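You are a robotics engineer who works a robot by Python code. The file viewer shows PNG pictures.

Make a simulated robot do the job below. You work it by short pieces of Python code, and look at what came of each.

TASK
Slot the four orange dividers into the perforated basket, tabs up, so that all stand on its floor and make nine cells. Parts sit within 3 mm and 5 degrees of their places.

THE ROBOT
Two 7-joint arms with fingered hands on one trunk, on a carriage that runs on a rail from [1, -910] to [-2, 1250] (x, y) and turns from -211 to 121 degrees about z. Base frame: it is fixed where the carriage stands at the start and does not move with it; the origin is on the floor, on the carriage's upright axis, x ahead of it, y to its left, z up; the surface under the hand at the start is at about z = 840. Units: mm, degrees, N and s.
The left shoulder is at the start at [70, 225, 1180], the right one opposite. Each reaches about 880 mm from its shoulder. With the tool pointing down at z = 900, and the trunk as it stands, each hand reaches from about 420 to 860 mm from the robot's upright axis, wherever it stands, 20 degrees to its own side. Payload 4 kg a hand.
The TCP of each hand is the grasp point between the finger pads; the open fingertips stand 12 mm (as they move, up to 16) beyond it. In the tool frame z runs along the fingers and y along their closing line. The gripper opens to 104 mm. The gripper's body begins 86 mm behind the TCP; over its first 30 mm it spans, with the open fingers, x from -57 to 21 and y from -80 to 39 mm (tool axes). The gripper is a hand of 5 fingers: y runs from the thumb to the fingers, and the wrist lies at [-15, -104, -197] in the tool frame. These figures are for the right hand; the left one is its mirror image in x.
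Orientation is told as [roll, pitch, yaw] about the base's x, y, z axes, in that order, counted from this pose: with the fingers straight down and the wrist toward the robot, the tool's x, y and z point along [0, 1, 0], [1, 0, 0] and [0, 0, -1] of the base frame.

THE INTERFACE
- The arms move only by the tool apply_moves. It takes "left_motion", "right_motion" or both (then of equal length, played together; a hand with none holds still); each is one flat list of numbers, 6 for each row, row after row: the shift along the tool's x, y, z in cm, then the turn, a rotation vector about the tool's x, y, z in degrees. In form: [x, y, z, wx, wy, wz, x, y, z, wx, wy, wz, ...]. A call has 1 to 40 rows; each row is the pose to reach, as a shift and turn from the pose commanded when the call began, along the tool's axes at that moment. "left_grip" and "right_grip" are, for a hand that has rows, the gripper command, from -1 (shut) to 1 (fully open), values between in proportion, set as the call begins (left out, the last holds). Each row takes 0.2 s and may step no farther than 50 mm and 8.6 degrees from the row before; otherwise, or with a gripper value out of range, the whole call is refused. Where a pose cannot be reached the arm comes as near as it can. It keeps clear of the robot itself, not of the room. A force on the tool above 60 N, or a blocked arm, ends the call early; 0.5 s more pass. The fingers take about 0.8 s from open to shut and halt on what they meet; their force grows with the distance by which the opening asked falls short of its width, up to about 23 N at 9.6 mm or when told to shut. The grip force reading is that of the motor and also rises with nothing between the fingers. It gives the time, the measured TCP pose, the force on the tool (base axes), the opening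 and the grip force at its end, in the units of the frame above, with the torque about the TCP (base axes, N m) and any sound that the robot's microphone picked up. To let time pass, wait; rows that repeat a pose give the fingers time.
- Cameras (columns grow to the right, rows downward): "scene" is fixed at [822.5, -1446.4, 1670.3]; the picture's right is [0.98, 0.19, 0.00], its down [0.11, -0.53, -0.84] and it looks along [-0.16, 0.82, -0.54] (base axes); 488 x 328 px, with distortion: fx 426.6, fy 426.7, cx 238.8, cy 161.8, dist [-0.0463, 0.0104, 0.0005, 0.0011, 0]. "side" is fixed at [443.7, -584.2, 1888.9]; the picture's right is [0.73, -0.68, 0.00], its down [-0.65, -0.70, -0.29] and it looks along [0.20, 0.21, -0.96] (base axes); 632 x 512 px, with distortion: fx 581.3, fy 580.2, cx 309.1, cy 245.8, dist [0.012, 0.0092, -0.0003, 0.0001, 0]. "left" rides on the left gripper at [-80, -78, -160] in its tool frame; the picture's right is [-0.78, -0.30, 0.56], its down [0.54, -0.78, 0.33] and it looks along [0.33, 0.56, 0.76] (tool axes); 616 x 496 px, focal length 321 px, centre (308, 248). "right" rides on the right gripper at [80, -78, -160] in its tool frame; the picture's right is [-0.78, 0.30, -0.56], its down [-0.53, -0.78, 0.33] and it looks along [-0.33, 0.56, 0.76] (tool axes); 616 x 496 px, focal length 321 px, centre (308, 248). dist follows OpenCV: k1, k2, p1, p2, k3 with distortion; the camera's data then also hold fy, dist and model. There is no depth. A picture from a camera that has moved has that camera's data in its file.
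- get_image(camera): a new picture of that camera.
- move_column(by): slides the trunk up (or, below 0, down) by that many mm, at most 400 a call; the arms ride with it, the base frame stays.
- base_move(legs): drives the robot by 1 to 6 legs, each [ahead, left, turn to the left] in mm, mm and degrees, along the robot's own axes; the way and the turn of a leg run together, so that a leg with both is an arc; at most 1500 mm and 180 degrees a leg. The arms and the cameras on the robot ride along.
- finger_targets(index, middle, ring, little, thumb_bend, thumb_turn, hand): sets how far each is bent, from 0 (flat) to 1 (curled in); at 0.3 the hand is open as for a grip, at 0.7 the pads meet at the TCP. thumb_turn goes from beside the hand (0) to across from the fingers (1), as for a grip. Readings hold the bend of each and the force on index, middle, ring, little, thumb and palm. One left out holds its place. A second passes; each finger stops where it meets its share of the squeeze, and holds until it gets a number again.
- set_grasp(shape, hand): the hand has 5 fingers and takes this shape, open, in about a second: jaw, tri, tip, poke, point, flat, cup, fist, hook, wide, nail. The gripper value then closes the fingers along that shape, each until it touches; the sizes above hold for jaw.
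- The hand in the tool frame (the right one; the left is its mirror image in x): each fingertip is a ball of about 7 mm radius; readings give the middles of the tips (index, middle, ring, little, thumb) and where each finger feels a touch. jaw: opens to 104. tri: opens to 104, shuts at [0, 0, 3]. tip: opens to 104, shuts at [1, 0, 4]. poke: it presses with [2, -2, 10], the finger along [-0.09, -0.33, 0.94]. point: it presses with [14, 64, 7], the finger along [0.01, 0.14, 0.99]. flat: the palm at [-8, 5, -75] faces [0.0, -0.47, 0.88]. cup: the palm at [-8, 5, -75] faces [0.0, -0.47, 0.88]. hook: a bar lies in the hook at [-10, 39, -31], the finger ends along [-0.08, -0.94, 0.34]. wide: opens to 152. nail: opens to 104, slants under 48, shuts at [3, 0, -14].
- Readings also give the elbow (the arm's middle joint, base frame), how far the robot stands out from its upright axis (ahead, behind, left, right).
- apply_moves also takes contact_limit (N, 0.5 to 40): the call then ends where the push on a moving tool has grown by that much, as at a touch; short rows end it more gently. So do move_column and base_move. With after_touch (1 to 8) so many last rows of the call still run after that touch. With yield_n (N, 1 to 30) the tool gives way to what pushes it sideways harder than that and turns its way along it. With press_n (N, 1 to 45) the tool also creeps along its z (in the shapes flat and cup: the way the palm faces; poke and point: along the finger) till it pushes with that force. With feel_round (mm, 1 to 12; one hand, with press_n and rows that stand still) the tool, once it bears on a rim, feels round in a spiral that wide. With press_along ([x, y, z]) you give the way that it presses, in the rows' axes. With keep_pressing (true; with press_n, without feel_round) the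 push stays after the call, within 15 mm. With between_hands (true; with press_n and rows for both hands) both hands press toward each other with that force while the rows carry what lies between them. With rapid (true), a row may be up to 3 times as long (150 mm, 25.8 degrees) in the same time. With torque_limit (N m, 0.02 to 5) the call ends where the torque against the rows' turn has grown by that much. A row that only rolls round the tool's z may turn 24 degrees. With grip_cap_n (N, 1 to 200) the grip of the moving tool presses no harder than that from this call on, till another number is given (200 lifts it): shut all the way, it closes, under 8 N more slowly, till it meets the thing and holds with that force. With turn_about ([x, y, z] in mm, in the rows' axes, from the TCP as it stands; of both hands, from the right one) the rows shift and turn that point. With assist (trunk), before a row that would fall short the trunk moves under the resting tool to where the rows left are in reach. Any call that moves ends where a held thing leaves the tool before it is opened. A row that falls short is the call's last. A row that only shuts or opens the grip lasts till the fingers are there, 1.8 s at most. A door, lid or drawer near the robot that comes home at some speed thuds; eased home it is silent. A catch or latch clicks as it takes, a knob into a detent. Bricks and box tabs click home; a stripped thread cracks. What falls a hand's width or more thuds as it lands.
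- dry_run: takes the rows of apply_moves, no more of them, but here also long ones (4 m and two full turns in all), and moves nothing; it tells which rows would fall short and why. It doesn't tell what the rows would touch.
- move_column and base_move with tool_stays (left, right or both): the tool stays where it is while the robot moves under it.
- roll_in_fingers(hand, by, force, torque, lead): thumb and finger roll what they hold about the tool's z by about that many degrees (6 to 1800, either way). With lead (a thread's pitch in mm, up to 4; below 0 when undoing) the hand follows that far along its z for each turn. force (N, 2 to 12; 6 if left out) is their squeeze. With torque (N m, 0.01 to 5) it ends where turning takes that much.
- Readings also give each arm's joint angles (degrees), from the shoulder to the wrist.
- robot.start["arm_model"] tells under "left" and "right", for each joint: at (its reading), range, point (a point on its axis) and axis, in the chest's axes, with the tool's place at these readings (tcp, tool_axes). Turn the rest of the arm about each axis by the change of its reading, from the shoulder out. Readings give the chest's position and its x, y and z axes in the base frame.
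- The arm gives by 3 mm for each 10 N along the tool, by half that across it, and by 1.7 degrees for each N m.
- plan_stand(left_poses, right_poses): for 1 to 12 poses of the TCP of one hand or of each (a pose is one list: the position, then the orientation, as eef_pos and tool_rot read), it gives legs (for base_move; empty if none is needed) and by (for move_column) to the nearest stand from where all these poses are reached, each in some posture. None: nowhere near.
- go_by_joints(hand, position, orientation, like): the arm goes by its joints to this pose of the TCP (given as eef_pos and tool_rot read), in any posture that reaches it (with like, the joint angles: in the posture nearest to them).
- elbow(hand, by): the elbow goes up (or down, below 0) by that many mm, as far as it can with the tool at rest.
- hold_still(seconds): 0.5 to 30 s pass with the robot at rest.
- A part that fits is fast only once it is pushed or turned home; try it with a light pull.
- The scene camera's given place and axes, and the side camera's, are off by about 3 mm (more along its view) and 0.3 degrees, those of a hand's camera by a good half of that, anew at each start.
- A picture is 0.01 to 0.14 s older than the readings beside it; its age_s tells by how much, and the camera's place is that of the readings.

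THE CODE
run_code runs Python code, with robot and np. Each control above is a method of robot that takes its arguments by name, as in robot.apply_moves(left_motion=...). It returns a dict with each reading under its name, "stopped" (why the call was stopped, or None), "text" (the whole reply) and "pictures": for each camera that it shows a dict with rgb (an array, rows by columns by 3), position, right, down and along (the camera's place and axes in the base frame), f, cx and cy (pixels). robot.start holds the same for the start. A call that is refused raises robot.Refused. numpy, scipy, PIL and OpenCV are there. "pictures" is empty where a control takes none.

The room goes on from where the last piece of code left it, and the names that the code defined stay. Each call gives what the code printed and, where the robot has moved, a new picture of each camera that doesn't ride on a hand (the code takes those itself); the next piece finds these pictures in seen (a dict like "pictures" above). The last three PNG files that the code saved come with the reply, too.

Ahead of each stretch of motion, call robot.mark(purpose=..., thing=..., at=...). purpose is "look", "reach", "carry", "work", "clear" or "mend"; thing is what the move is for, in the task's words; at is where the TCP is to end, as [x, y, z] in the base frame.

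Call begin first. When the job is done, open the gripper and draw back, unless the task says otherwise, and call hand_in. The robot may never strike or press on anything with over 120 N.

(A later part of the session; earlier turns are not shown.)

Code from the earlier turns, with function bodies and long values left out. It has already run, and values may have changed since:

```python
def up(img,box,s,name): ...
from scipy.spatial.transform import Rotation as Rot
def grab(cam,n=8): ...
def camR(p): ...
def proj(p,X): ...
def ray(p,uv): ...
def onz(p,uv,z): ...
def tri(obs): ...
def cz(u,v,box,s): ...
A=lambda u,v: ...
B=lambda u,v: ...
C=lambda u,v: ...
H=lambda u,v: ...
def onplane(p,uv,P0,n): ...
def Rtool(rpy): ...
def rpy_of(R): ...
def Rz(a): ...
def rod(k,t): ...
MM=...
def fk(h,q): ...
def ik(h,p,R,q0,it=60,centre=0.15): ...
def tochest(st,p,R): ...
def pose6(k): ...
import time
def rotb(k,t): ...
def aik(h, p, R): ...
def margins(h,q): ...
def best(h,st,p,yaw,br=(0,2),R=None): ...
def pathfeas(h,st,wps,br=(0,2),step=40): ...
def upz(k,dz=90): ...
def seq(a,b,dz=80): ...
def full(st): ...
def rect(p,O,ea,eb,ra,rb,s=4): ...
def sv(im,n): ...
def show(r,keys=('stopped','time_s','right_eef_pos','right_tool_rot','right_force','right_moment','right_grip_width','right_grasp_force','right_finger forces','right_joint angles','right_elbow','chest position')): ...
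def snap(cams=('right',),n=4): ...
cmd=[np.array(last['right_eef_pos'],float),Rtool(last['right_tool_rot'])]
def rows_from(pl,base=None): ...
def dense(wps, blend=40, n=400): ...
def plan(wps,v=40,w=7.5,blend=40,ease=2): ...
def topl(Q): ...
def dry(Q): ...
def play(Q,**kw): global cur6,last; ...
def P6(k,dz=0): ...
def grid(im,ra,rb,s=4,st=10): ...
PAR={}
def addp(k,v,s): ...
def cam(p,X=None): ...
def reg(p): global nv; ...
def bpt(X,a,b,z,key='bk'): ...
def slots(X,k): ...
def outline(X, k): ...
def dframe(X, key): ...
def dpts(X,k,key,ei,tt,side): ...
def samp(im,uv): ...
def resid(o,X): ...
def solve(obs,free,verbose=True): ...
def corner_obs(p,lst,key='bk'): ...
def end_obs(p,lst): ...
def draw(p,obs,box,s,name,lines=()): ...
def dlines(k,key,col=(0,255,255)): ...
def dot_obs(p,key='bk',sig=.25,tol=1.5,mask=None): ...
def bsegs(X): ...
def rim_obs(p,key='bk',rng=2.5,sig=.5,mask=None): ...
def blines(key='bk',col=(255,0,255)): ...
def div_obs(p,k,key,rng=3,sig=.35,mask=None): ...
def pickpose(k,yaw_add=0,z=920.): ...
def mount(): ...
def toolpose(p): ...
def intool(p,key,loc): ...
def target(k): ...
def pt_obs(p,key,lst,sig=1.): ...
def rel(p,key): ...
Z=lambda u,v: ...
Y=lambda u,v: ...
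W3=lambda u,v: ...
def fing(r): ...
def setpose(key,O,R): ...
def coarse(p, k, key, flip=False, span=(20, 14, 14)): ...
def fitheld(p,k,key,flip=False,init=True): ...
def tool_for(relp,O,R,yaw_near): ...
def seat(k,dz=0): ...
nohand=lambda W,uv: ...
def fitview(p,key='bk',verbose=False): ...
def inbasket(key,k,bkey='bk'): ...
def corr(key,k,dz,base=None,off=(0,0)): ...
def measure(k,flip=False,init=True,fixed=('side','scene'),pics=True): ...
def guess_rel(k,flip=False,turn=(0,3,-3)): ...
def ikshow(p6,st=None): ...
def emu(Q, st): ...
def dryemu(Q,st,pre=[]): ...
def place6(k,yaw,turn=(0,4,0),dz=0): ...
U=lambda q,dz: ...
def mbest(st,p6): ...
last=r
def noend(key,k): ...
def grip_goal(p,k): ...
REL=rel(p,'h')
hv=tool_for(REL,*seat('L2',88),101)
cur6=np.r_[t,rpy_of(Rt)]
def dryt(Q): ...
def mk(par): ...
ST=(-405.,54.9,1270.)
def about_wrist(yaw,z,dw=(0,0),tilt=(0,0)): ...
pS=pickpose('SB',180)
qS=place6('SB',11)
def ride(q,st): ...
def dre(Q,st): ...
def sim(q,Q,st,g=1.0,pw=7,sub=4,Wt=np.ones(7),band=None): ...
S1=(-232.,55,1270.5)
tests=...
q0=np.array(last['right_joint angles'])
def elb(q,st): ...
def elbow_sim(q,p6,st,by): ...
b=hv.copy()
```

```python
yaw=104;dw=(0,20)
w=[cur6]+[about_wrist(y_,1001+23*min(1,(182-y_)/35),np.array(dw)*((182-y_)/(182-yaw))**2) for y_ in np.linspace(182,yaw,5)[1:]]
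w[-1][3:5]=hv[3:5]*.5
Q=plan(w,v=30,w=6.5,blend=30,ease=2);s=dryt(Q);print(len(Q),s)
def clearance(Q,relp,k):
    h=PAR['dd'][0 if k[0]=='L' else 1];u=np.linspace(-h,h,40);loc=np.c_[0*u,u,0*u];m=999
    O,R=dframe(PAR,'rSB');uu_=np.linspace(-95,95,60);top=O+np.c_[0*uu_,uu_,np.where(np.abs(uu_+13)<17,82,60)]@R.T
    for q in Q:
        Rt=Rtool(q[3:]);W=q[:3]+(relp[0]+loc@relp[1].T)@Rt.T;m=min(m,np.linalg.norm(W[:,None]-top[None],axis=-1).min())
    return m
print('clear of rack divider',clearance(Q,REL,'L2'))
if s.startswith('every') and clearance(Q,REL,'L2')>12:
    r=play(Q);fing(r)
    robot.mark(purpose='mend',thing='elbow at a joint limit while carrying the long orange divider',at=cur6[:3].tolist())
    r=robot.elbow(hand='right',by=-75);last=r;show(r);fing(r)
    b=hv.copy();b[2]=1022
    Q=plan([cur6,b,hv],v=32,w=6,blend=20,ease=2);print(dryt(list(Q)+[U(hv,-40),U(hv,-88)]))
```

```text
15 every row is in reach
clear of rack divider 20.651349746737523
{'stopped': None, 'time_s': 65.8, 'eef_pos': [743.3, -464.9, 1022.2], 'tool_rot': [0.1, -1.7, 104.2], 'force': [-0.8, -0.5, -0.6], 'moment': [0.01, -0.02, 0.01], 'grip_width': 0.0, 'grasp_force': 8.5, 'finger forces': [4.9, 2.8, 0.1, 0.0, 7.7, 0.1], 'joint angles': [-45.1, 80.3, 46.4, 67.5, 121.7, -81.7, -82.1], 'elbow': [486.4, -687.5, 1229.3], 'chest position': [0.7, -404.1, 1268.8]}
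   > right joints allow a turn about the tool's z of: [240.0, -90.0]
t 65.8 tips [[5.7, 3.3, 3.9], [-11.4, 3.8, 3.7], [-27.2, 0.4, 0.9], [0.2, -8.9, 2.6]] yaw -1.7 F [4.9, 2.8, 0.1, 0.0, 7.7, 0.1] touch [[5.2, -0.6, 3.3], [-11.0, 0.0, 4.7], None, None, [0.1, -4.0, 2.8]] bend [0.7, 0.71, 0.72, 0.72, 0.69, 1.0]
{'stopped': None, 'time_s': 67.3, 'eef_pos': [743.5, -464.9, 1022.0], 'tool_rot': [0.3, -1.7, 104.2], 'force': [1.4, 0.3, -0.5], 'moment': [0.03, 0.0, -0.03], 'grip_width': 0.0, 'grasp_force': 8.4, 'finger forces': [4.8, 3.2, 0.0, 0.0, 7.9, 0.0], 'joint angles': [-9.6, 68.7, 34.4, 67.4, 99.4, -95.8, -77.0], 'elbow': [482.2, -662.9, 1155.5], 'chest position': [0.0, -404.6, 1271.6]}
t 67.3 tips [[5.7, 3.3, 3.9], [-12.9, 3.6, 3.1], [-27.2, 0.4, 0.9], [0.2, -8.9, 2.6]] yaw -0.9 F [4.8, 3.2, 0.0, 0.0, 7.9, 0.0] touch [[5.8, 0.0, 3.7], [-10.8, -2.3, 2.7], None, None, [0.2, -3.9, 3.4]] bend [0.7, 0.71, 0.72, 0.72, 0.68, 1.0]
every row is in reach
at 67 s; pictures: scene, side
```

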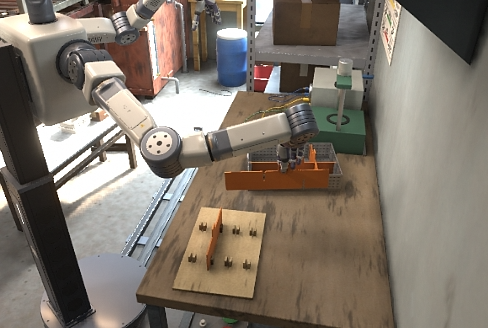

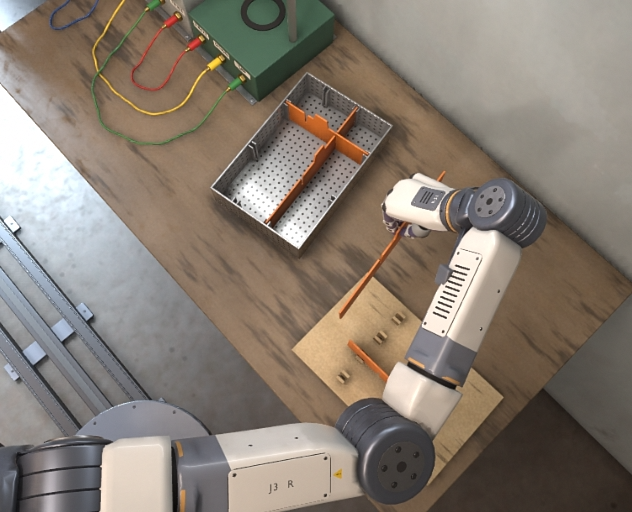

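```python
v=snap(('right',),n=2);p=v['right'];ob=fitview(p);o=fitheld(p,'L2','h',True);print(PAR[p['vid']],toolpose(p)[0],cur6)
REL=rel(p,'h');hv=tool_for(REL,*seat('L2',80),101);print(hv)
b=hv.copy();b[2]=1022
Q=plan([cur6,b,hv],v=32,w=6,blend=18,ease=3);s=dryt(list(Q)+[U(hv,-40),U(hv,-80)]);print(len(Q),s)
if s.startswith('every'):
    robot.mark(purpose='carry',thing='long orange divider with one slot up and one down',at=U(hv,-80)[:3].tolist())
    r=play(Q);fing(r)
    v=measure('L2',flip=True)
    draw(v['side'],[],(190,55,410,275),5,'a.png',dlines('L2','h'));
```

```text
h [ 730.64 -473.47  951.22    2.86   -2.44  -80.04] n 112 res 0.09 | in tool: turn [ 3.17 -4.23 -4.18] tab top [ -1.4  -1.  -11.2]
[ 0.863 -0.277  0.13   0.002 -0.219  0.002] [ 743.949 -466.28  1022.591] [ 744.555 -467.175 1024.       0.434   -1.896  104.   ]
[ 762.029 -176.604  994.336    2.86    -4.445  105.241]
13 every row is in reach
{'stopped': None, 'time_s': 70.2, 'eef_pos': [761.2, -176.3, 993.7], 'tool_rot': [2.6, -4.2, 105.3], 'force': [0.4, 0.0, -0.8], 'moment': [-0.03, 0.03, 0.02], 'grip_width': 0.0, 'grasp_force': 8.8, 'finger forces': [4.6, 3.0, 0.1, 0.1, 7.8, 0.1], 'joint angles': [54.9, 45.8, -18.3, 43.3, 80.8, -87.3, -69.6], 'elbow': [539.3, -443.7, 1148.9], 'chest position': [-0.3, -404.9, 1271.6]}
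   > right joints allow a turn about the tool's z of: [190.0, -10.0]
t 70.2 tips [[5.7, 3.3, 3.9], [-10.4, 3.4, 2.6], [-27.2, 0.4, 0.9], [0.8, -9.1, 2.7]] yaw -0.4 F [4.6, 3.0, 0.1, 0.1, 7.8, 0.1] touch [[6.2, 0.5, 3.9], [-11.5, -1.5, 3.2], None, None, [0.2, -4.7, 3.8]] bend [0.7, 0.71, 0.72, 0.72, 0.68, 1.0]
view [ 0.15 -0.82  0.44 -0.19 -0.06  0.02] [152, 35] [np.float64(0.11), np.float64(0.12)]
h [ 745.15 -181.53  922.44    0.57   -0.74  -77.99] n 110 res 0.21 | in tool: turn [ 3.44 -4.89 -3.5 ] tab top [ -1.4  -0.8 -11.3]
h off seat (across, along, height): {'bot+': [-2.0, 0.4, 80.2], 'bot-': [1.6, 0.4, 77.4], 'top+': [-2.8, -0.2, 140.2], 'top-': [0.9, -0.2, 137.3]} turn [ 0.57 -0.74  0.72]
[53, 116] hs off seat (across, along, height): {'bot+': [-1.9, 0.5, 78.8], 'bot-': [1.4, 0.5, 76.4], 'top+': [-3.7, -0.1, 138.8], 'top-': [-0.3, -0.0, 136.3]} turn [ 0.49 -1.67  0.65]
at 70 s; pictures: scene, side, b.png, a.png
```

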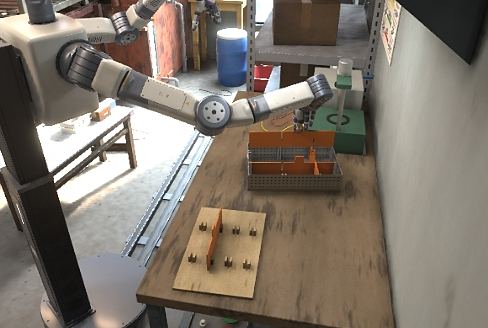

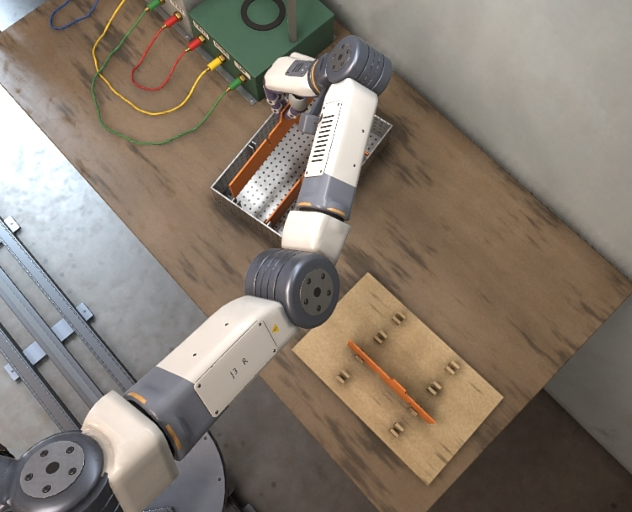

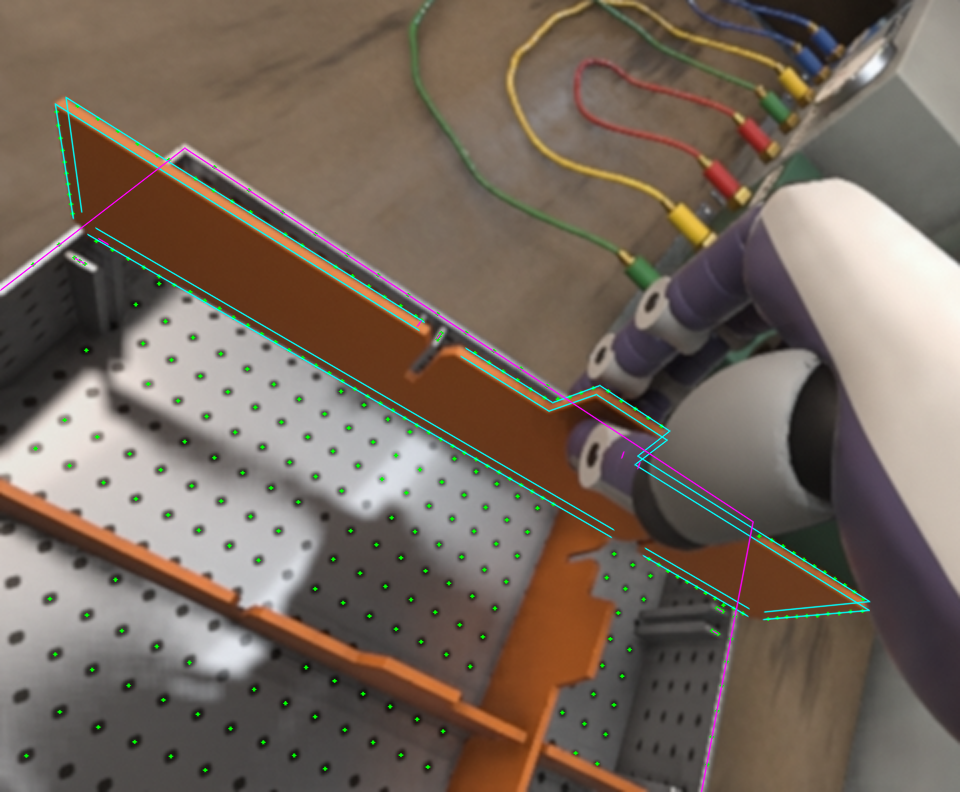

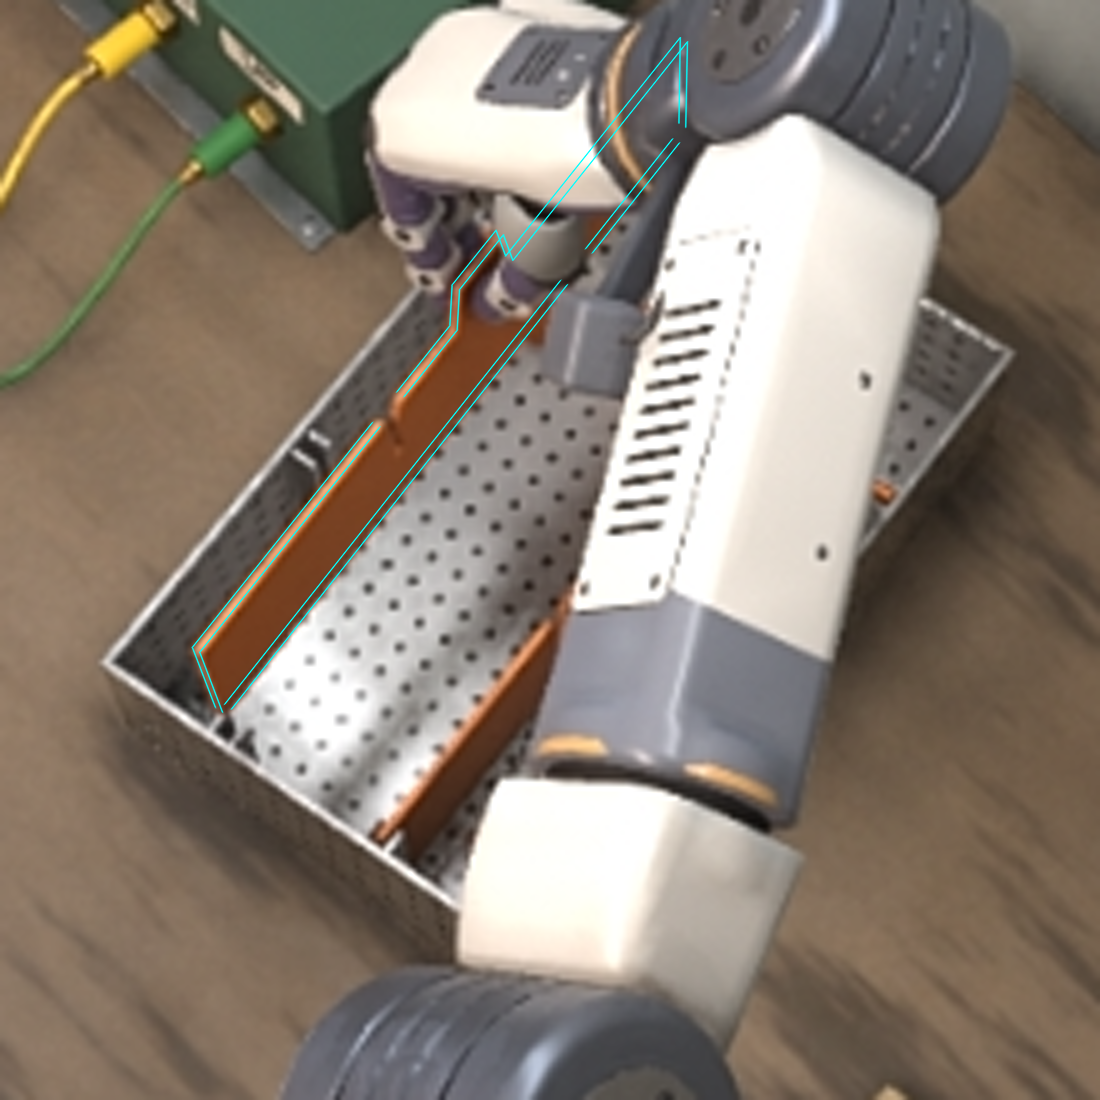

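```python
PAR['hm']=(PAR['h']*2+PAR['hs'])/3
g=corr('hm','L2',66,off=(0,.7));print(cur6,g)
r=play(plan([cur6,g],v=6,w=1,ease=1));fing(r)
v=measure('L2',flip=True)
```

```text
[ 762.029 -176.604  994.336    2.86    -4.445  105.241] [ 763.346 -178.138  981.778    3.349   -5.526  104.496]
{'stopped': None, 'time_s': 71.3, 'eef_pos': [762.4, -176.6, 981.9], 'tool_rot': [3.2, -5.4, 104.7], 'force': [0.7, -0.6, -1.0], 'moment': [-0.01, -0.01, -0.02], 'grip_width': 0.0, 'grasp_force': 8.8, 'finger forces': [4.7, 3.2, 0.1, 0.0, 7.8, 0.0], 'joint angles': [54.3, 45.3, -17.6, 41.0, 81.5, -86.4, -71.5], 'elbow': [537.9, -440.6, 1147.5], 'chest position': [-0.3, -404.9, 1271.6]}
   > right joints allow a turn about the tool's z of: [190.0, -10.0]
t 71.3 tips [[5.7, 3.3, 3.9], [-10.4, 3.4, 2.6], [-27.2, 0.4, 0.9], [0.8, -9.1, 2.7]] yaw -0.4 F [4.7, 3.2, 0.1, 0.0, 7.8, 0.0] touch [[6.0, -1.2, 4.5], [-11.9, -1.3, 2.4], None, None, [-0.1, -4.3, 3.6]] bend [0.7, 0.71, 0.72, 0.72, 0.68, 1.0]
view [-0.68 -0.63 -1.08 -0.01 -0.02 -0.14] [142, 32] [np.float64(0.12), np.float64(0.12)]
h [ 745.66 -181.36  910.13    0.04    0.45  -78.51] n 108 res 0.19 | in tool: turn [ 3.56 -4.82 -3.55] tab top [ -1.4  -0.9 -11.2]
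h off seat (across, along, height): {'bot+': [-0.8, 0.9, 66.6], 'bot-': [0.2, 0.9, 66.4], 'top+': [-0.3, 0.9, 126.6], 'top-': [0.7, 0.9, 126.4]} turn [0.04 0.45 0.2 ]
[52, 108] hs off seat (across, along, height): {'bot+': [-0.8, 1.4, 65.4], 'bot-': [0.2, 1.4, 65.3], 'top+': [-1.5, 1.4, 125.4], 'top-': [-0.5, 1.4, 125.3]} turn [ 0.02 -0.72  0.2 ]
at 71 s; pictures: scene, side, b.png
```

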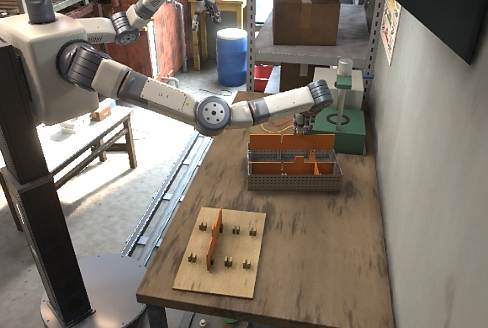

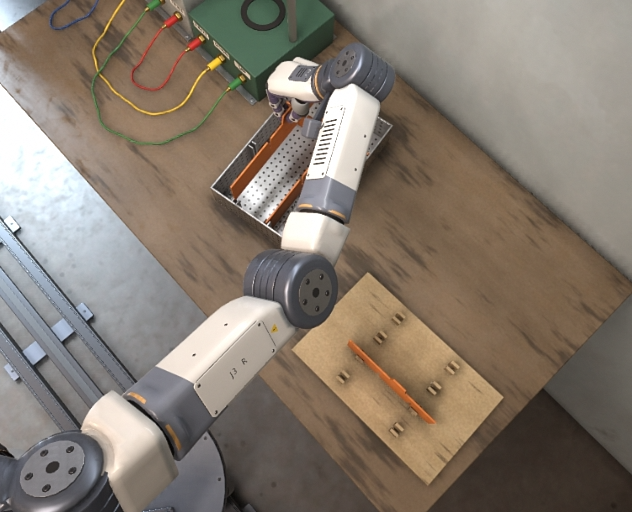

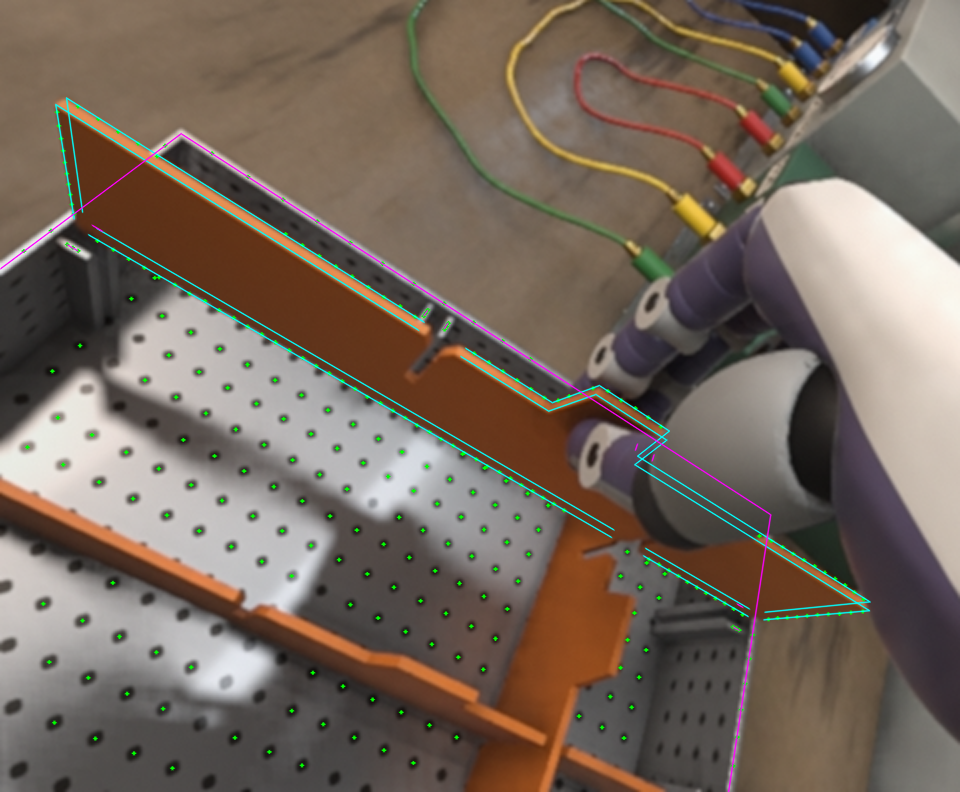

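```python
PAR['hm']=(PAR['h']*2+PAR['hs'])/3
g1=corr('hm','L2',63,off=(0,.7));g2=corr('hm','L2',46,off=(0,.7));print(cur6,g1,g2)
Q=[g1]+list(plan([g1,g2],v=5,ease=1));s=dryt(Q+[U(g2,-48)]);print(s)
if s.startswith('every'):
    r=play(Q,contact_limit=3);fing(r)
    v=measure('L2',flip=True)
```

```text
[ 763.346 -178.138  981.778    3.349   -5.526  104.496] [ 763.045 -178.457  978.659    3.384   -5.467  104.294] [ 763.045 -178.457  961.659    3.384   -5.467  104.294]
every row is in reach
{'stopped': None, 'time_s': 72.9, 'eef_pos': [761.9, -178.6, 960.7], 'tool_rot': [3.2, -5.4, 104.8], 'force': [-0.1, 0.2, -0.7], 'moment': [0.0, -0.03, -0.02], 'grip_width': 0.0, 'grasp_force': 8.6, 'finger forces': [4.6, 3.0, 0.0, 0.0, 7.7, 0.1], 'joint angles': [53.0, 44.5, -17.2, 39.3, 81.4, -84.9, -73.6], 'elbow': [533.7, -442.5, 1137.1], 'chest position': [-0.3, -404.7, 1271.6]}
   > right joints allow a turn about the tool's z of: [180.0, -10.0]
t 72.9 tips [[5.7, 3.3, 3.9], [-10.4, 3.4, 2.6], [-27.2, 0.4, 0.9], [0.8, -9.1, 2.7]] yaw -0.4 F [4.6, 3.0, 0.0, 0.0, 7.7, 0.1] touch [[5.8, -0.2, 3.7], [-11.3, -0.9, 3.3], None, None, [-0.6, -4.1, 3.3]] bend [0.7, 0.71, 0.72, 0.72, 0.68, 1.0]
view [-0.27 -0.26  1.06 -0.1  -0.12  0.  ] [126, 34] [np.float64(0.13), np.float64(0.13)]
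h [ 744.54 -181.82  889.75   -0.17    0.86  -78.74] n 100 res 0.09 | in tool: turn [ 3.38 -4.45 -3.78] tab top [ -1.4  -1.  -11.2]
h off seat (across, along, height): {'bot+': [0.0, -0.3, 45.7], 'bot-': [-0.1, -0.3, 46.5], 'top+': [0.9, -0.1, 105.7], 'top-': [0.8, -0.1, 106.5]} turn [-0.17  0.86 -0.03]
[48, 106] hs off seat (across, along, height): {'bot+': [-0.7, 0.1, 44.0], 'bot-': [-0.0, 0.1, 45.3], 'top+': [-0.7, 0.3, 104.0], 'top-': [-0.0, 0.3, 105.3]} turn [-0.26 -0.01  0.13]
at 73 s; pictures: scene, side, b.png
```

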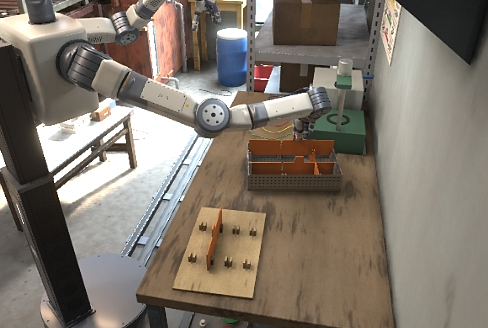

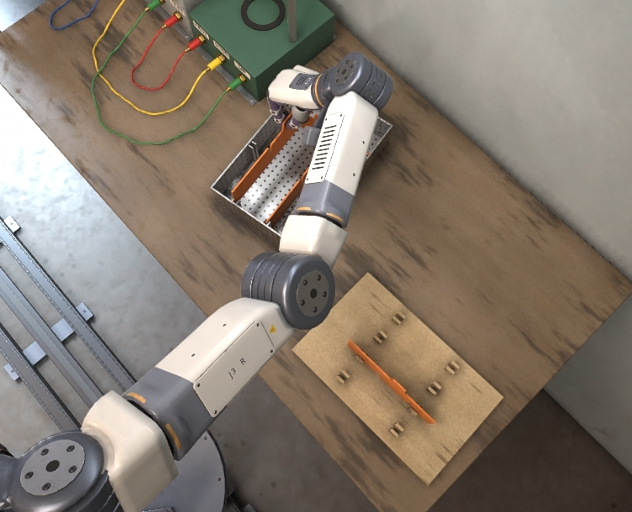

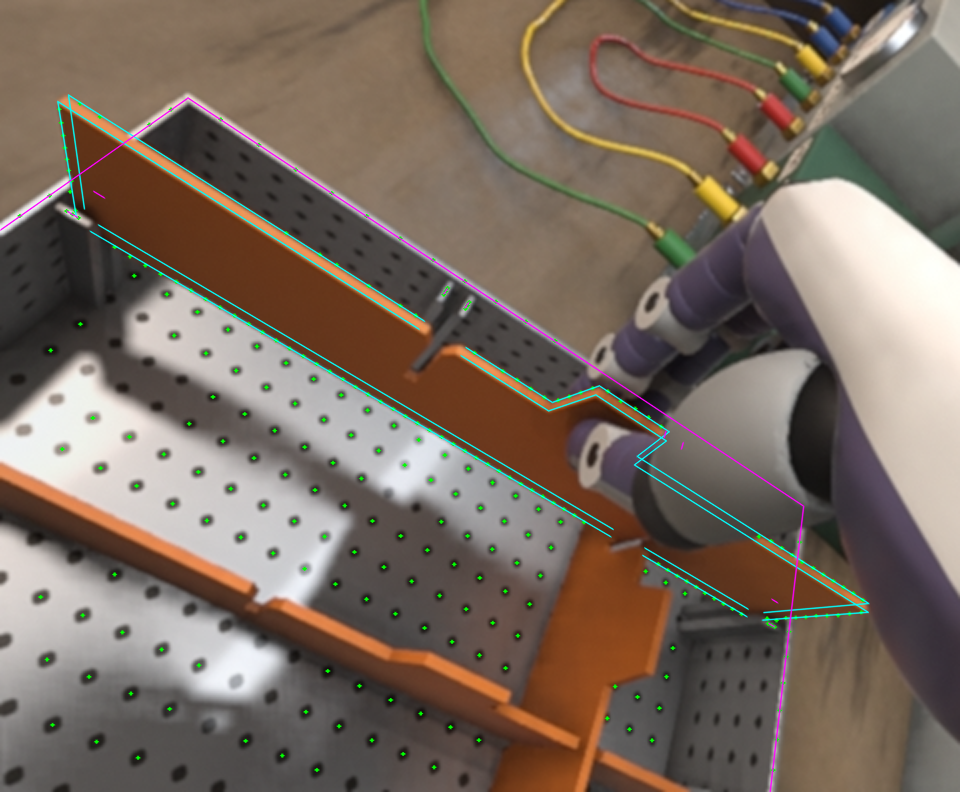

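```python
PAR['hm']=(PAR['h']*2+PAR['hs'])/3
g=corr('hm','L2',-1.8,off=(0,.4));print(cur6,g)
g1=g.copy();g1[2]=cur6[2]-10
Q=plan([cur6,g1,g],v=5,ease=1,blend=5);s=dryt(Q);print(s)
REL=rel(v['right'],'h')
if s.startswith('every'):
    r=play(Q,contact_limit=3);fing(r)
    v=snap(('right','side','scene'),n=2);p=v['right'];ob=fitview(p);t,Rt=toolpose(p);setpose('h',t+Rt@REL[0],Rt@REL[1]);inbasket('h','L2')
    draw(p,[],(0,100,480,496),2,'b.png',dlines('L2','h'));
```

```text
[ 763.045 -178.457  961.659    3.384   -5.467  104.294] [ 763.23  -177.83   914.3      3.217   -4.885  104.284]
every row is in reach
{'stopped': "stopped in row 11 (right hand): the force on the tool changed by as much as was asked; the commanded pose now lies on the row's line, as far along as the tool got", 'time_s': 75.9, 'eef_pos': [762.2, -177.8, 914.8], 'tool_rot': [3.2, -4.9, 104.2], 'force': [0.6, -0.3, 0.4], 'moment': [0.0, -0.01, 0.0], 'grip_width': 0.0, 'grasp_force': 8.7, 'finger forces': [5.2, 2.4, 0.0, 0.1, 7.7, 0.0], 'joint angles': [52.5, 41.8, -17.3, 32.5, 80.3, -81.3, -79.0], 'elbow': [531.5, -428.8, 1129.2], 'chest position': [-0.5, -404.9, 1271.5]}
   > right joints allow a turn about the tool's z of: [180.0, 0.0]
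   > stopped in row 11 (right hand): the force on the tool changed by as much as was asked; the commanded pose now lies on the row's line, as far along as the tool got
t 75.9 tips [[5.7, 3.3, 3.9], [-11.5, 4.1, 4.0], [-27.2, 0.4, 0.9], [0.8, -9.1, 2.7]] yaw -2.7 F [5.2, 2.4, 0.0, 0.1, 7.7, 0.0] touch [[5.9, -0.1, 4.1], [-10.7, -1.2, 2.6], None, None, [-0.3, -4.4, 2.6]] bend [0.7, 0.71, 0.72, 0.72, 0.68, 1.0]
h off seat (across, along, height): {'bot+': [1.2, -0.0, 0.5], 'bot-': [-1.6, -0.0, 0.7], 'top+': [1.5, -0.0, 60.5], 'top-': [-1.3, 0.0, 60.7]} turn [-0.04  0.29 -0.55]
at 76 s; pictures: scene, side, b.png
```

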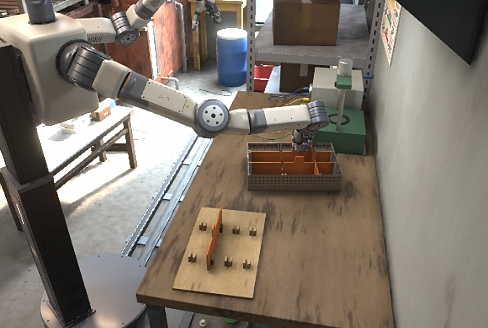

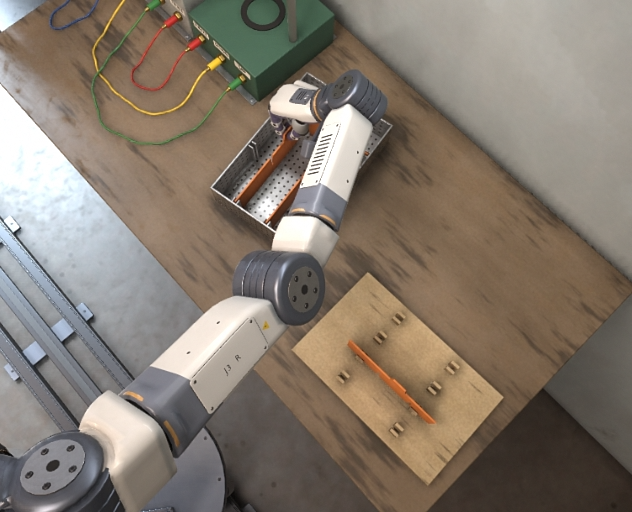

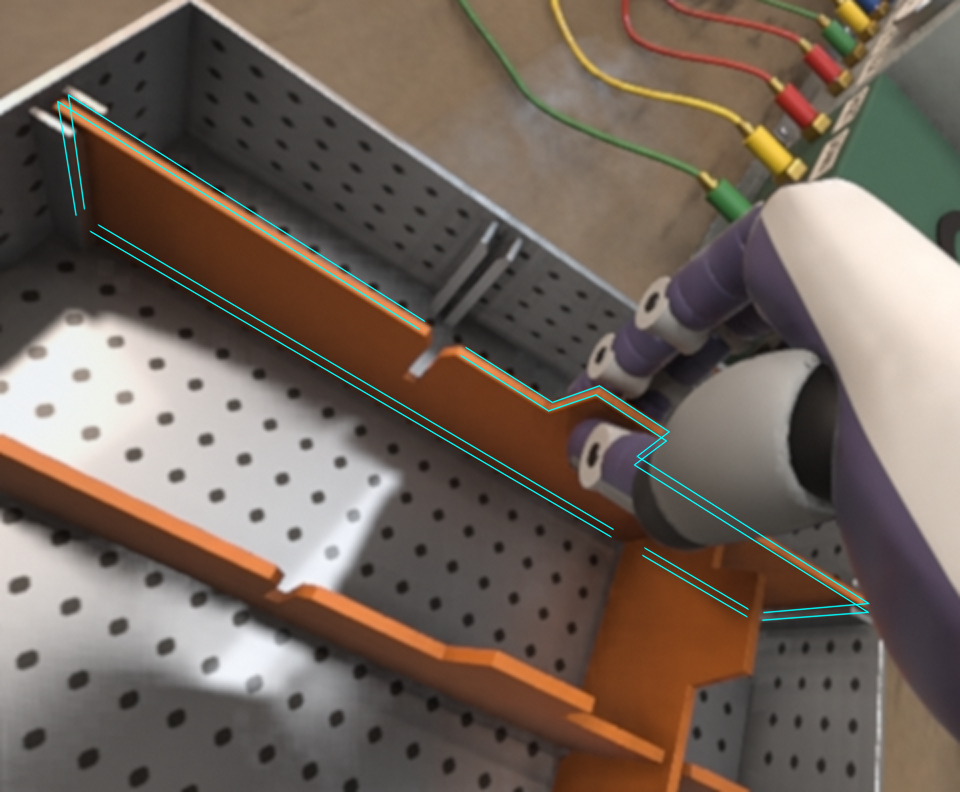

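```python
cur6=g.copy();cur6[2]=915.3;cmd[0]=cur6[:3].copy();cmd[1]=Rtool(cur6[3:]);ST=(-404.9,54.9,1271.5)
q0=np.array(last['right_joint angles'])
pS=pickpose('SB',180);qS=place6('SB',11,(0,4,0));print(pS,qS)
def sb_paths(c0,lift=100):
    top=U(c0,68)
    Q1=plan([c0,top,U(pS,62),U(pS,25)],v=38,w=8,blend=[40,25],ease=2)
    a=U(pS,lift);b=U(qS,105);hv_=U(qS,84)
    Q2=plan([pS,a,b,hv_],v=30,w=7.5,blend=[35,18],ease=2)
    return Q1,Q2
Q1,Q2=sb_paths(cur6)
Qa=np.r_[[cur6],Q1,[pS],Q2,plan([Q2[-1],qS],v=30)]
o=sim(q0,Qa,ST)
for x,(q,e) in list(zip(Qa[1:],o))[::2]: print(x.round(),q.round(),round(e,1),round(margins('right',q)),elb(q,ST).round())
print(len(Q1),len(Q2));QQ=np.r_[Q1[1::2],[Q1[-1]],[pS],Q2[1::2],[qS]];print(len(QQ),dryt(QQ))
```

```text
[ 587.271 -642.714  920.       0.       0.     182.696] [ 718.614 -220.204  914.731   -0.      -4.      11.293]
[ 763. -178.  927.    3.   -5.  104.] [ 53.  43. -17.  34.  80. -82. -78.] 0.0 32 [ 532. -432. 1133.]
[ 756. -196.  980.    3.   -5.  107.] [ 51.  47. -16.  44.  83. -89. -73.] 0.0 26 [ 538. -459. 1140.]
[ 731. -263.  983.    3.   -4.  119.] [ 41.  55. -12.  55.  90. -96. -79.] 0.0 19 [ 533. -515. 1133.]
[ 705. -331.  983.    2.   -3.  130.] [  29.   62.   -8.   62.   98. -102.  -88.] 0.0 13 [ 524. -570. 1139.]
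[ 680. -398.  983.    2.   -3.  141.] [  12.   70.   -1.   69.  106. -104.  -99.] 0.0 11 [ 511. -624. 1161.]
[ 654. -466.  982.    1.   -2.  153.] [ -16.   74.   20.   76.  109. -107. -111.] 0.0 8 [ 490. -670. 1183.]
[ 629. -533.  982.    1.   -1.  164.] [ -39.   71.   43.   81.  105. -114. -124.] 0.0 1 [ 460. -707. 1185.]
[ 603. -601.  982.    0.   -0.  176.] [ -65.   67.   62.   87.  104. -114. -140.] 0.0 1 [ 429. -743. 1215.]
[ 587. -643.  957.    0.   -0.  183.] [ -66.   62.   60.   88.   96. -114. -151.] 2.2 0 [ 404. -758. 1203.]
[ 587. -643.  920.    0.    0.  183.] [ -62.   63.   52.   85.   95. -110. -153.] 0.0 4 [ 408. -753. 1195.]
[ 587. -643.  950.    0.    0.  183.] [ -65.   62.   59.   88.   96. -114. -152.] 0.0 1 [ 405. -757. 1202.]
[ 589. -637. 1009.   -0.   -0.  180.] [ -66.   62.   70.   91.  100. -114. -145.] 32.9 0 [ 403. -760. 1205.]
[ 600. -601. 1020.   -0.   -0.  166.] [ -66.   65.   70.   88.  108. -114. -129.] 10.8 0 [ 417. -752. 1212.]
[ 612. -564. 1020.   -0.   -1.  151.] [ -62.   66.   67.   87.  113. -110. -114.] 0.0 4 [ 425. -745. 1208.]
[ 623. -527. 1020.   -0.   -1.  136.] [ -58.   66.   64.   88.  115. -102.  -99.] 0.0 8 [ 428. -740. 1199.]
[ 635. -490. 1020.   -0.   -1.  121.] [-54.  65.  62.  91. 114. -92. -84.] 0.0 12 [ 428. -738. 1191.]
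[ 646. -453. 1020.   -0.   -2.  106.] [-52.  65.  60.  95. 111. -81. -69.] 0.0 14 [ 428. -736. 1184.]
[ 658. -416. 1020.   -0.   -2.   91.] [-50.  65.  57. 100. 105. -70. -51.] 0.0 16 [ 430. -733. 1182.]
[ 669. -379. 1020.   -0.   -2.   76.] [-50.  67.  54. 104.  95. -60. -29.] 0.0 16 [ 439. -727. 1187.]
[ 681. -342. 1020.   -0.   -3.   61.] [-49.  72.  49. 108.  80. -53.  -2.] 0.0 17 [ 458. -715. 1202.]
[ 692. -305. 1020.   -0.   -3.   46.] [-47.  80.  42. 110.  63. -51.  30.] 0.0 19 [ 488. -689. 1231.]
[ 704. -269. 1020.   -0.   -4.   31.] [-48.  94.  35. 109.  52. -52.  63.] 0.0 18 [ 523. -640. 1284.]
[ 715. -232. 1019.   -0.   -4.   16.] [-54. 109.  35. 105.  51. -58.  88.] 0.0 12 [ 547. -569. 1331.]
[ 719. -220.  999.   -0.   -4.   11.] [-59. 115.  34. 102.  51. -57.  97.] 0.0 7 [ 553. -537. 1338.]
[ 719. -220.  971.   -0.   -4.   11.] [-62. 117.  32. 100.  48. -54. 102.] 0.0 4 [ 556. -523. 1334.]
[ 719. -220.  924.   -0.   -4.   11.] [-64. 126.  22.  97.  44. -46. 116.] 0.0 2 [ 557. -475. 1344.]
18 28
26 every row is in reach
at 76 s; pictures: scene, side
```

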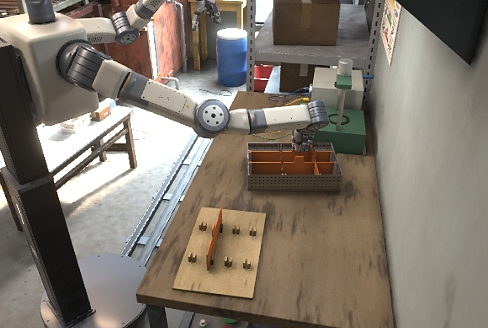

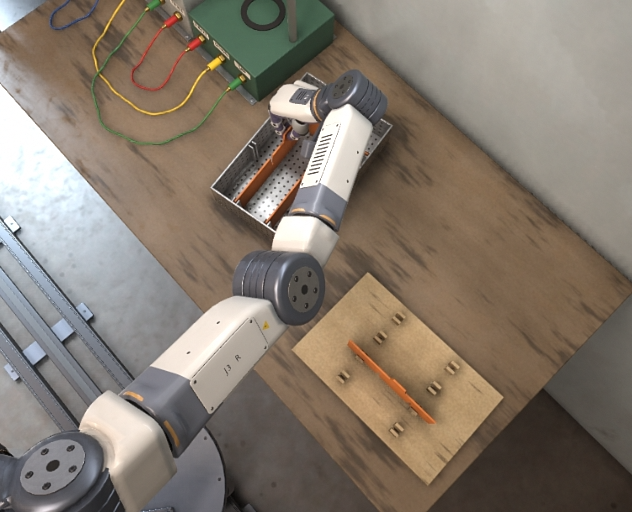

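```python
top=U(cur6,68);top[3:5]=0
Qup=plan([cur6,top],v=28,ease=1);qtop=sim(q0,np.r_[[cur6],Qup],ST)[-1][0];print(qtop.round())
def chain(st,verbose=False):
    c0=ride(top,st)
    Q1=plan([c0,U(pS,62),U(pS,25)],v=38,w=8,blend=25,ease=2)
    Q2=plan([pS,U(pS,100),U(qS,105),U(qS,84)],v=30,w=7.5,blend=[35,18],ease=2)
    Qa=np.r_[[c0],Q1,[pS],Q2,plan([Q2[-1],qS],v=30)];o=sim(qtop,Qa,st)
    if verbose:
        for x,(q,e) in list(zip(Qa[1:],o))[::2]: print(x.round(),q.round(),round(e,1),round(margins('right',q)),elb(q,st).round())
    QQ=np.r_[Q1[1::2],[Q1[-1]],[pS],Q2[1::2],[qS]]
    s=robot.dry_run(right_motion=rows_from(topl([top])+emu(QQ,st)))['text'].split('\n')[0]
    print(st,'minmargin',round(min(margins('right',q) for q,e in o)),'err',round(max(e for q,e in o),1),'pick',o[len(Q1)][0].round(),'place',o[-1][0].round(),s[:110])
for st in [(-500,54.9,1271.5),(-550,54.9,1271.5),(-600,54.9,1271.5),(-650,54.9,1271.5),(-700,54.9,1271.5),(-600,54.9,1330),(-650,54.9,1330),(-600,45,1271.5)]: chain(st)
chain((-650,54.9,1271.5),True)
```

```text
[ 53.  46. -19.  48.  77. -85. -67.]
(-500, 54.9, 1271.5) minmargin 0 err 33.5 pick [ -53.   70.   40.   90.  101. -105. -140.] place [-66. 146.  15.  85.  59. -36. 122.] every row is in reach
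(-550, 54.9, 1271.5) minmargin 0 err 75.1 pick [ -36.   72.   25.   91.  102. -105. -134.] place [-66. 146.  21.  79.  64. -37. 116.] every row is in reach
(-600, 54.9, 1271.5) minmargin 0 err 129.8 pick [ -17.   79.    2.   90.  107.  -99. -129.] place [  96.   28. -140.   62.   69.  -47.  100.] every row is in reach
(-650, 54.9, 1271.5) minmargin 6 err 0.0 pick [   8.   73.  -16.   88.  104. -103. -123.] place [ 58.  20. -42.  46.   9. -69.  63.] every row is in reach
(-700, 54.9, 1271.5) minmargin 3 err 0.5 pick [  21.   66.  -24.   85.  100. -107. -119.] place [ 73.   4. -47.   7.  11. -52.  61.] every row is in reach
(-600, 54.9, 1330) minmargin 0 err 124.6 pick [  -7.   72.  -10.   85.  101.  -97. -133.] place [ 65.  33. -84.  54.  34. -60.  84.] every row is in reach
(-650, 54.9, 1330) minmargin 10 err 0.0 pick [   8.   67.  -20.   83.   97. -100. -128.] place [ 56.  15. -38.  35.   3. -60.  63.] every row is in reach
(-600, 45, 1271.5) minmargin 1 err 0.0 pick [  29.   67.  -35.   85.   99. -108. -126.] place [ 62.  15. -56.  45.  17. -67.  65.] every row is in reach
[ 758. -430.  983.    0.    0.  107.] [ 52.  47. -19.  49.  79. -87. -69.] 0.0 28 [ 538. -702. 1140.]
[ 729. -465.  983.    0.    0.  119.] [ 46.  51. -17.  56.  85. -93. -77.] 0.0 22 [ 536. -733. 1134.]
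[ 695. -508.  983.    0.    0.  135.] [  39.   56.  -16.   64.   91. -101.  -86.] 0.0 14 [ 531. -769. 1132.]
[ 661. -551.  983.    0.    0.  150.] [  31.   61.  -15.   72.   98. -106.  -95.] 0.0 9 [ 526. -806. 1137.]
[ 627. -593.  982.    0.    0.  165.] [  22.   67.  -14.   81.  103. -109. -105.] 0.0 6 [ 519. -844. 1154.]
[ 593. -636.  978.    0.    0.  180.] [  10.   75.  -12.   90.  108. -107. -117.] 0.0 8 [ 513. -882. 1187.]
[ 587. -643.  945.    0.    0.  183.] [   7.   75.  -14.   90.  106. -104. -122.] 0.0 11 [ 510. -884. 1181.]
[ 587. -643.  930.    0.    0.  183.] [   8.   74.  -16.   89.  105. -103. -123.] 0.0 12 [ 509. -882. 1175.]
[ 587. -643.  980.    0.    0.  183.] [   9.   79.  -14.   92.  110. -106. -120.] 0.0 9 [ 514. -889. 1204.]
[ 595. -619. 1020.   -0.   -0.  173.] [  16.   78.  -14.   91.  114. -107. -108.] 0.0 8 [ 518. -880. 1204.]
[ 606. -582. 1020.   -0.   -1.  158.] [  21.   74.  -15.   88.  113. -102.  -95.] 0.0 13 [ 522. -865. 1187.]
[ 618. -545. 1020.   -0.   -1.  143.] [ 24.  71. -16.  87. 110. -94. -82.] 0.0 21 [ 524. -854. 1176.]
[ 629. -508. 1020.   -0.   -1.  128.] [ 27.  69. -17.  87. 106. -86. -68.] 0.0 29 [ 525. -843. 1167.]
[ 641. -471. 1020.   -0.   -2.  113.] [ 29.  67. -19.  88. 100. -77. -53.] 0.0 38 [ 526. -832. 1159.]
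[ 652. -435. 1020.   -0.   -2.   98.] [ 32.  64. -21.  90.  90. -70. -36.] 0.0 45 [ 529. -816. 1151.]
[ 663. -398. 1020.   -0.   -2.   83.] [ 36.  60. -25.  91.  77. -66. -16.] 0.0 49 [ 531. -793. 1141.]
[ 675. -361. 1020.   -0.   -3.   68.] [ 41.  55. -28.  90.  61. -67.   3.] 0.0 48 [ 532. -760. 1130.]
[ 686. -324. 1020.   -0.   -3.   53.] [ 46.  48. -32.  87.  46. -71.  21.] 0.0 44 [ 530. -715. 1121.]
[ 698. -287. 1020.   -0.   -3.   38.] [ 51.  40. -35.  80.  32. -76.  36.] 0.0 39 [ 522. -663. 1117.]
[ 709. -250. 1020.   -0.   -4.   23.] [ 58.  31. -38.  69.  20. -80.  48.] 0.0 35 [ 508. -603. 1126.]
[ 718. -221. 1009.   -0.   -4.   12.] [ 63.  23. -41.  55.  12. -81.  58.] 0.0 34 [ 489. -552. 1141.]
[ 719. -220.  989.   -0.   -4.   11.] [ 62.  22. -41.  53.  11. -79.  59.] 0.0 36 [ 486. -552. 1135.]
[ 719. -220.  943.   -0.   -4.   11.] [ 59.  21. -42.  49.  10. -73.  61.] 0.0 42 [ 477. -551. 1120.]
[ 719. -220.  915.   -0.   -4.   11.] [ 58.  20. -42.  46.   9. -69.  63.] 0.0 43 [ 471. -549. 1113.]
(-650, 54.9, 1271.5) minmargin 6 err 0.0 pick [   8.   73.  -16.   88.  104. -103. -123.] place [ 58.  20. -42.  46.   9. -69.  63.] every row is in reach
at 76 s; pictures: scene, side
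```

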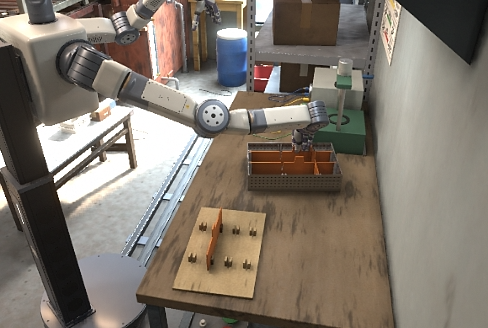

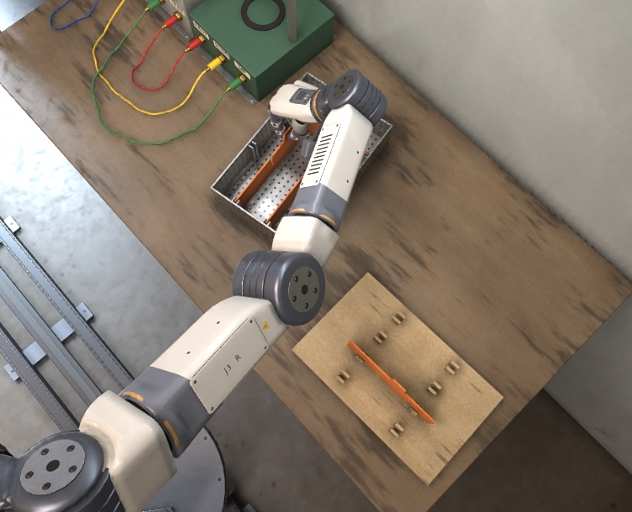

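```python
robot.mark(purpose='clear',thing='long orange divider with one slot up and one down',at=top[:3].tolist())
r=play([cur6+[0,0,.3,0,0,0]],right_grip=-0.4)
r=play(plan([cur6,top],v=28,ease=1))
robot.mark(purpose='reach',thing='short orange divider with both slots down',at=pS[:3].tolist())
d=-245.;hd=np.radians(54.9)
r=robot.base_move(legs=[[d*np.sin(hd),d*np.cos(hd),0]]);last=r;show(r);print(r['robot x, y, heading'],cur6)
v=snap(('right','side','scene'),n=3);R9,S9,C9=v['right'],v['side'],v['scene']
draw(R9,[],(0,0,616,496),2,'b.png',blines());draw(S9,[],(190,55,410,275),5,'a.png',blines());
```

```text
{'stopped': None, 'time_s': 77.2, 'eef_pos': [763.4, -176.4, 914.2], 'tool_rot': [3.2, -4.9, 104.3], 'force': [-0.8, 0.0, 0.6], 'moment': [0.02, -0.03, 0.02], 'grip_width': 31.1, 'grasp_force': 0.0, 'finger forces': [0.0, 0.0, 0.1, 0.0, 0.0, 0.1], 'joint angles': [52.9, 41.7, -17.4, 31.9, 80.2, -81.3, -79.4], 'elbow': [528.6, -428.0, 1131.3], 'chest position': [-0.4, -404.9, 1271.6]}
   > right joints allow a turn about the tool's z of: [180.0, 0.0]
{'stopped': None, 'time_s': 78.3, 'eef_pos': [761.6, -176.6, 983.0], 'tool_rot': [-0.2, 0.3, 104.3], 'force': [-0.1, -0.4, 0.9], 'moment': [0.02, 0.0, 0.01], 'grip_width': 31.7, 'grasp_force': 0.0, 'finger forces': [0.0, 0.0, 0.0, 0.0, 0.1, 0.0], 'joint angles': [52.3, 46.1, -18.6, 48.3, 76.7, -85.1, -66.6], 'elbow': [536.6, -449.2, 1141.9], 'chest position': [-0.5, -404.8, 1271.6]}
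   > right joints allow a turn about the tool's z of: [190.0, -20.0]
{'stopped': None, 'time_s': 80.3, 'eef_pos': [761.8, -416.4, 981.0], 'tool_rot': [0.0, 0.2, 104.3], 'force': [0.6, 0.2, 0.5], 'moment': [-0.05, 0.0, 0.02], 'grip_width': 31.7, 'grasp_force': 0.1, 'finger forces': [0.1, 0.0, 0.0, 0.1, 0.0, 0.0], 'joint angles': [52.3, 46.0, -18.6, 48.2, 76.8, -85.2, -66.7], 'elbow': [537.3, -691.1, 1139.7], 'chest position': [-0.1, -645.1, 1271.0]}
[-0.6, -648.1, 54.9] [ 763.23  -177.83   983.3      0.       0.     104.284]
at 80 s; pictures: scene, side, b.png, a.png
```

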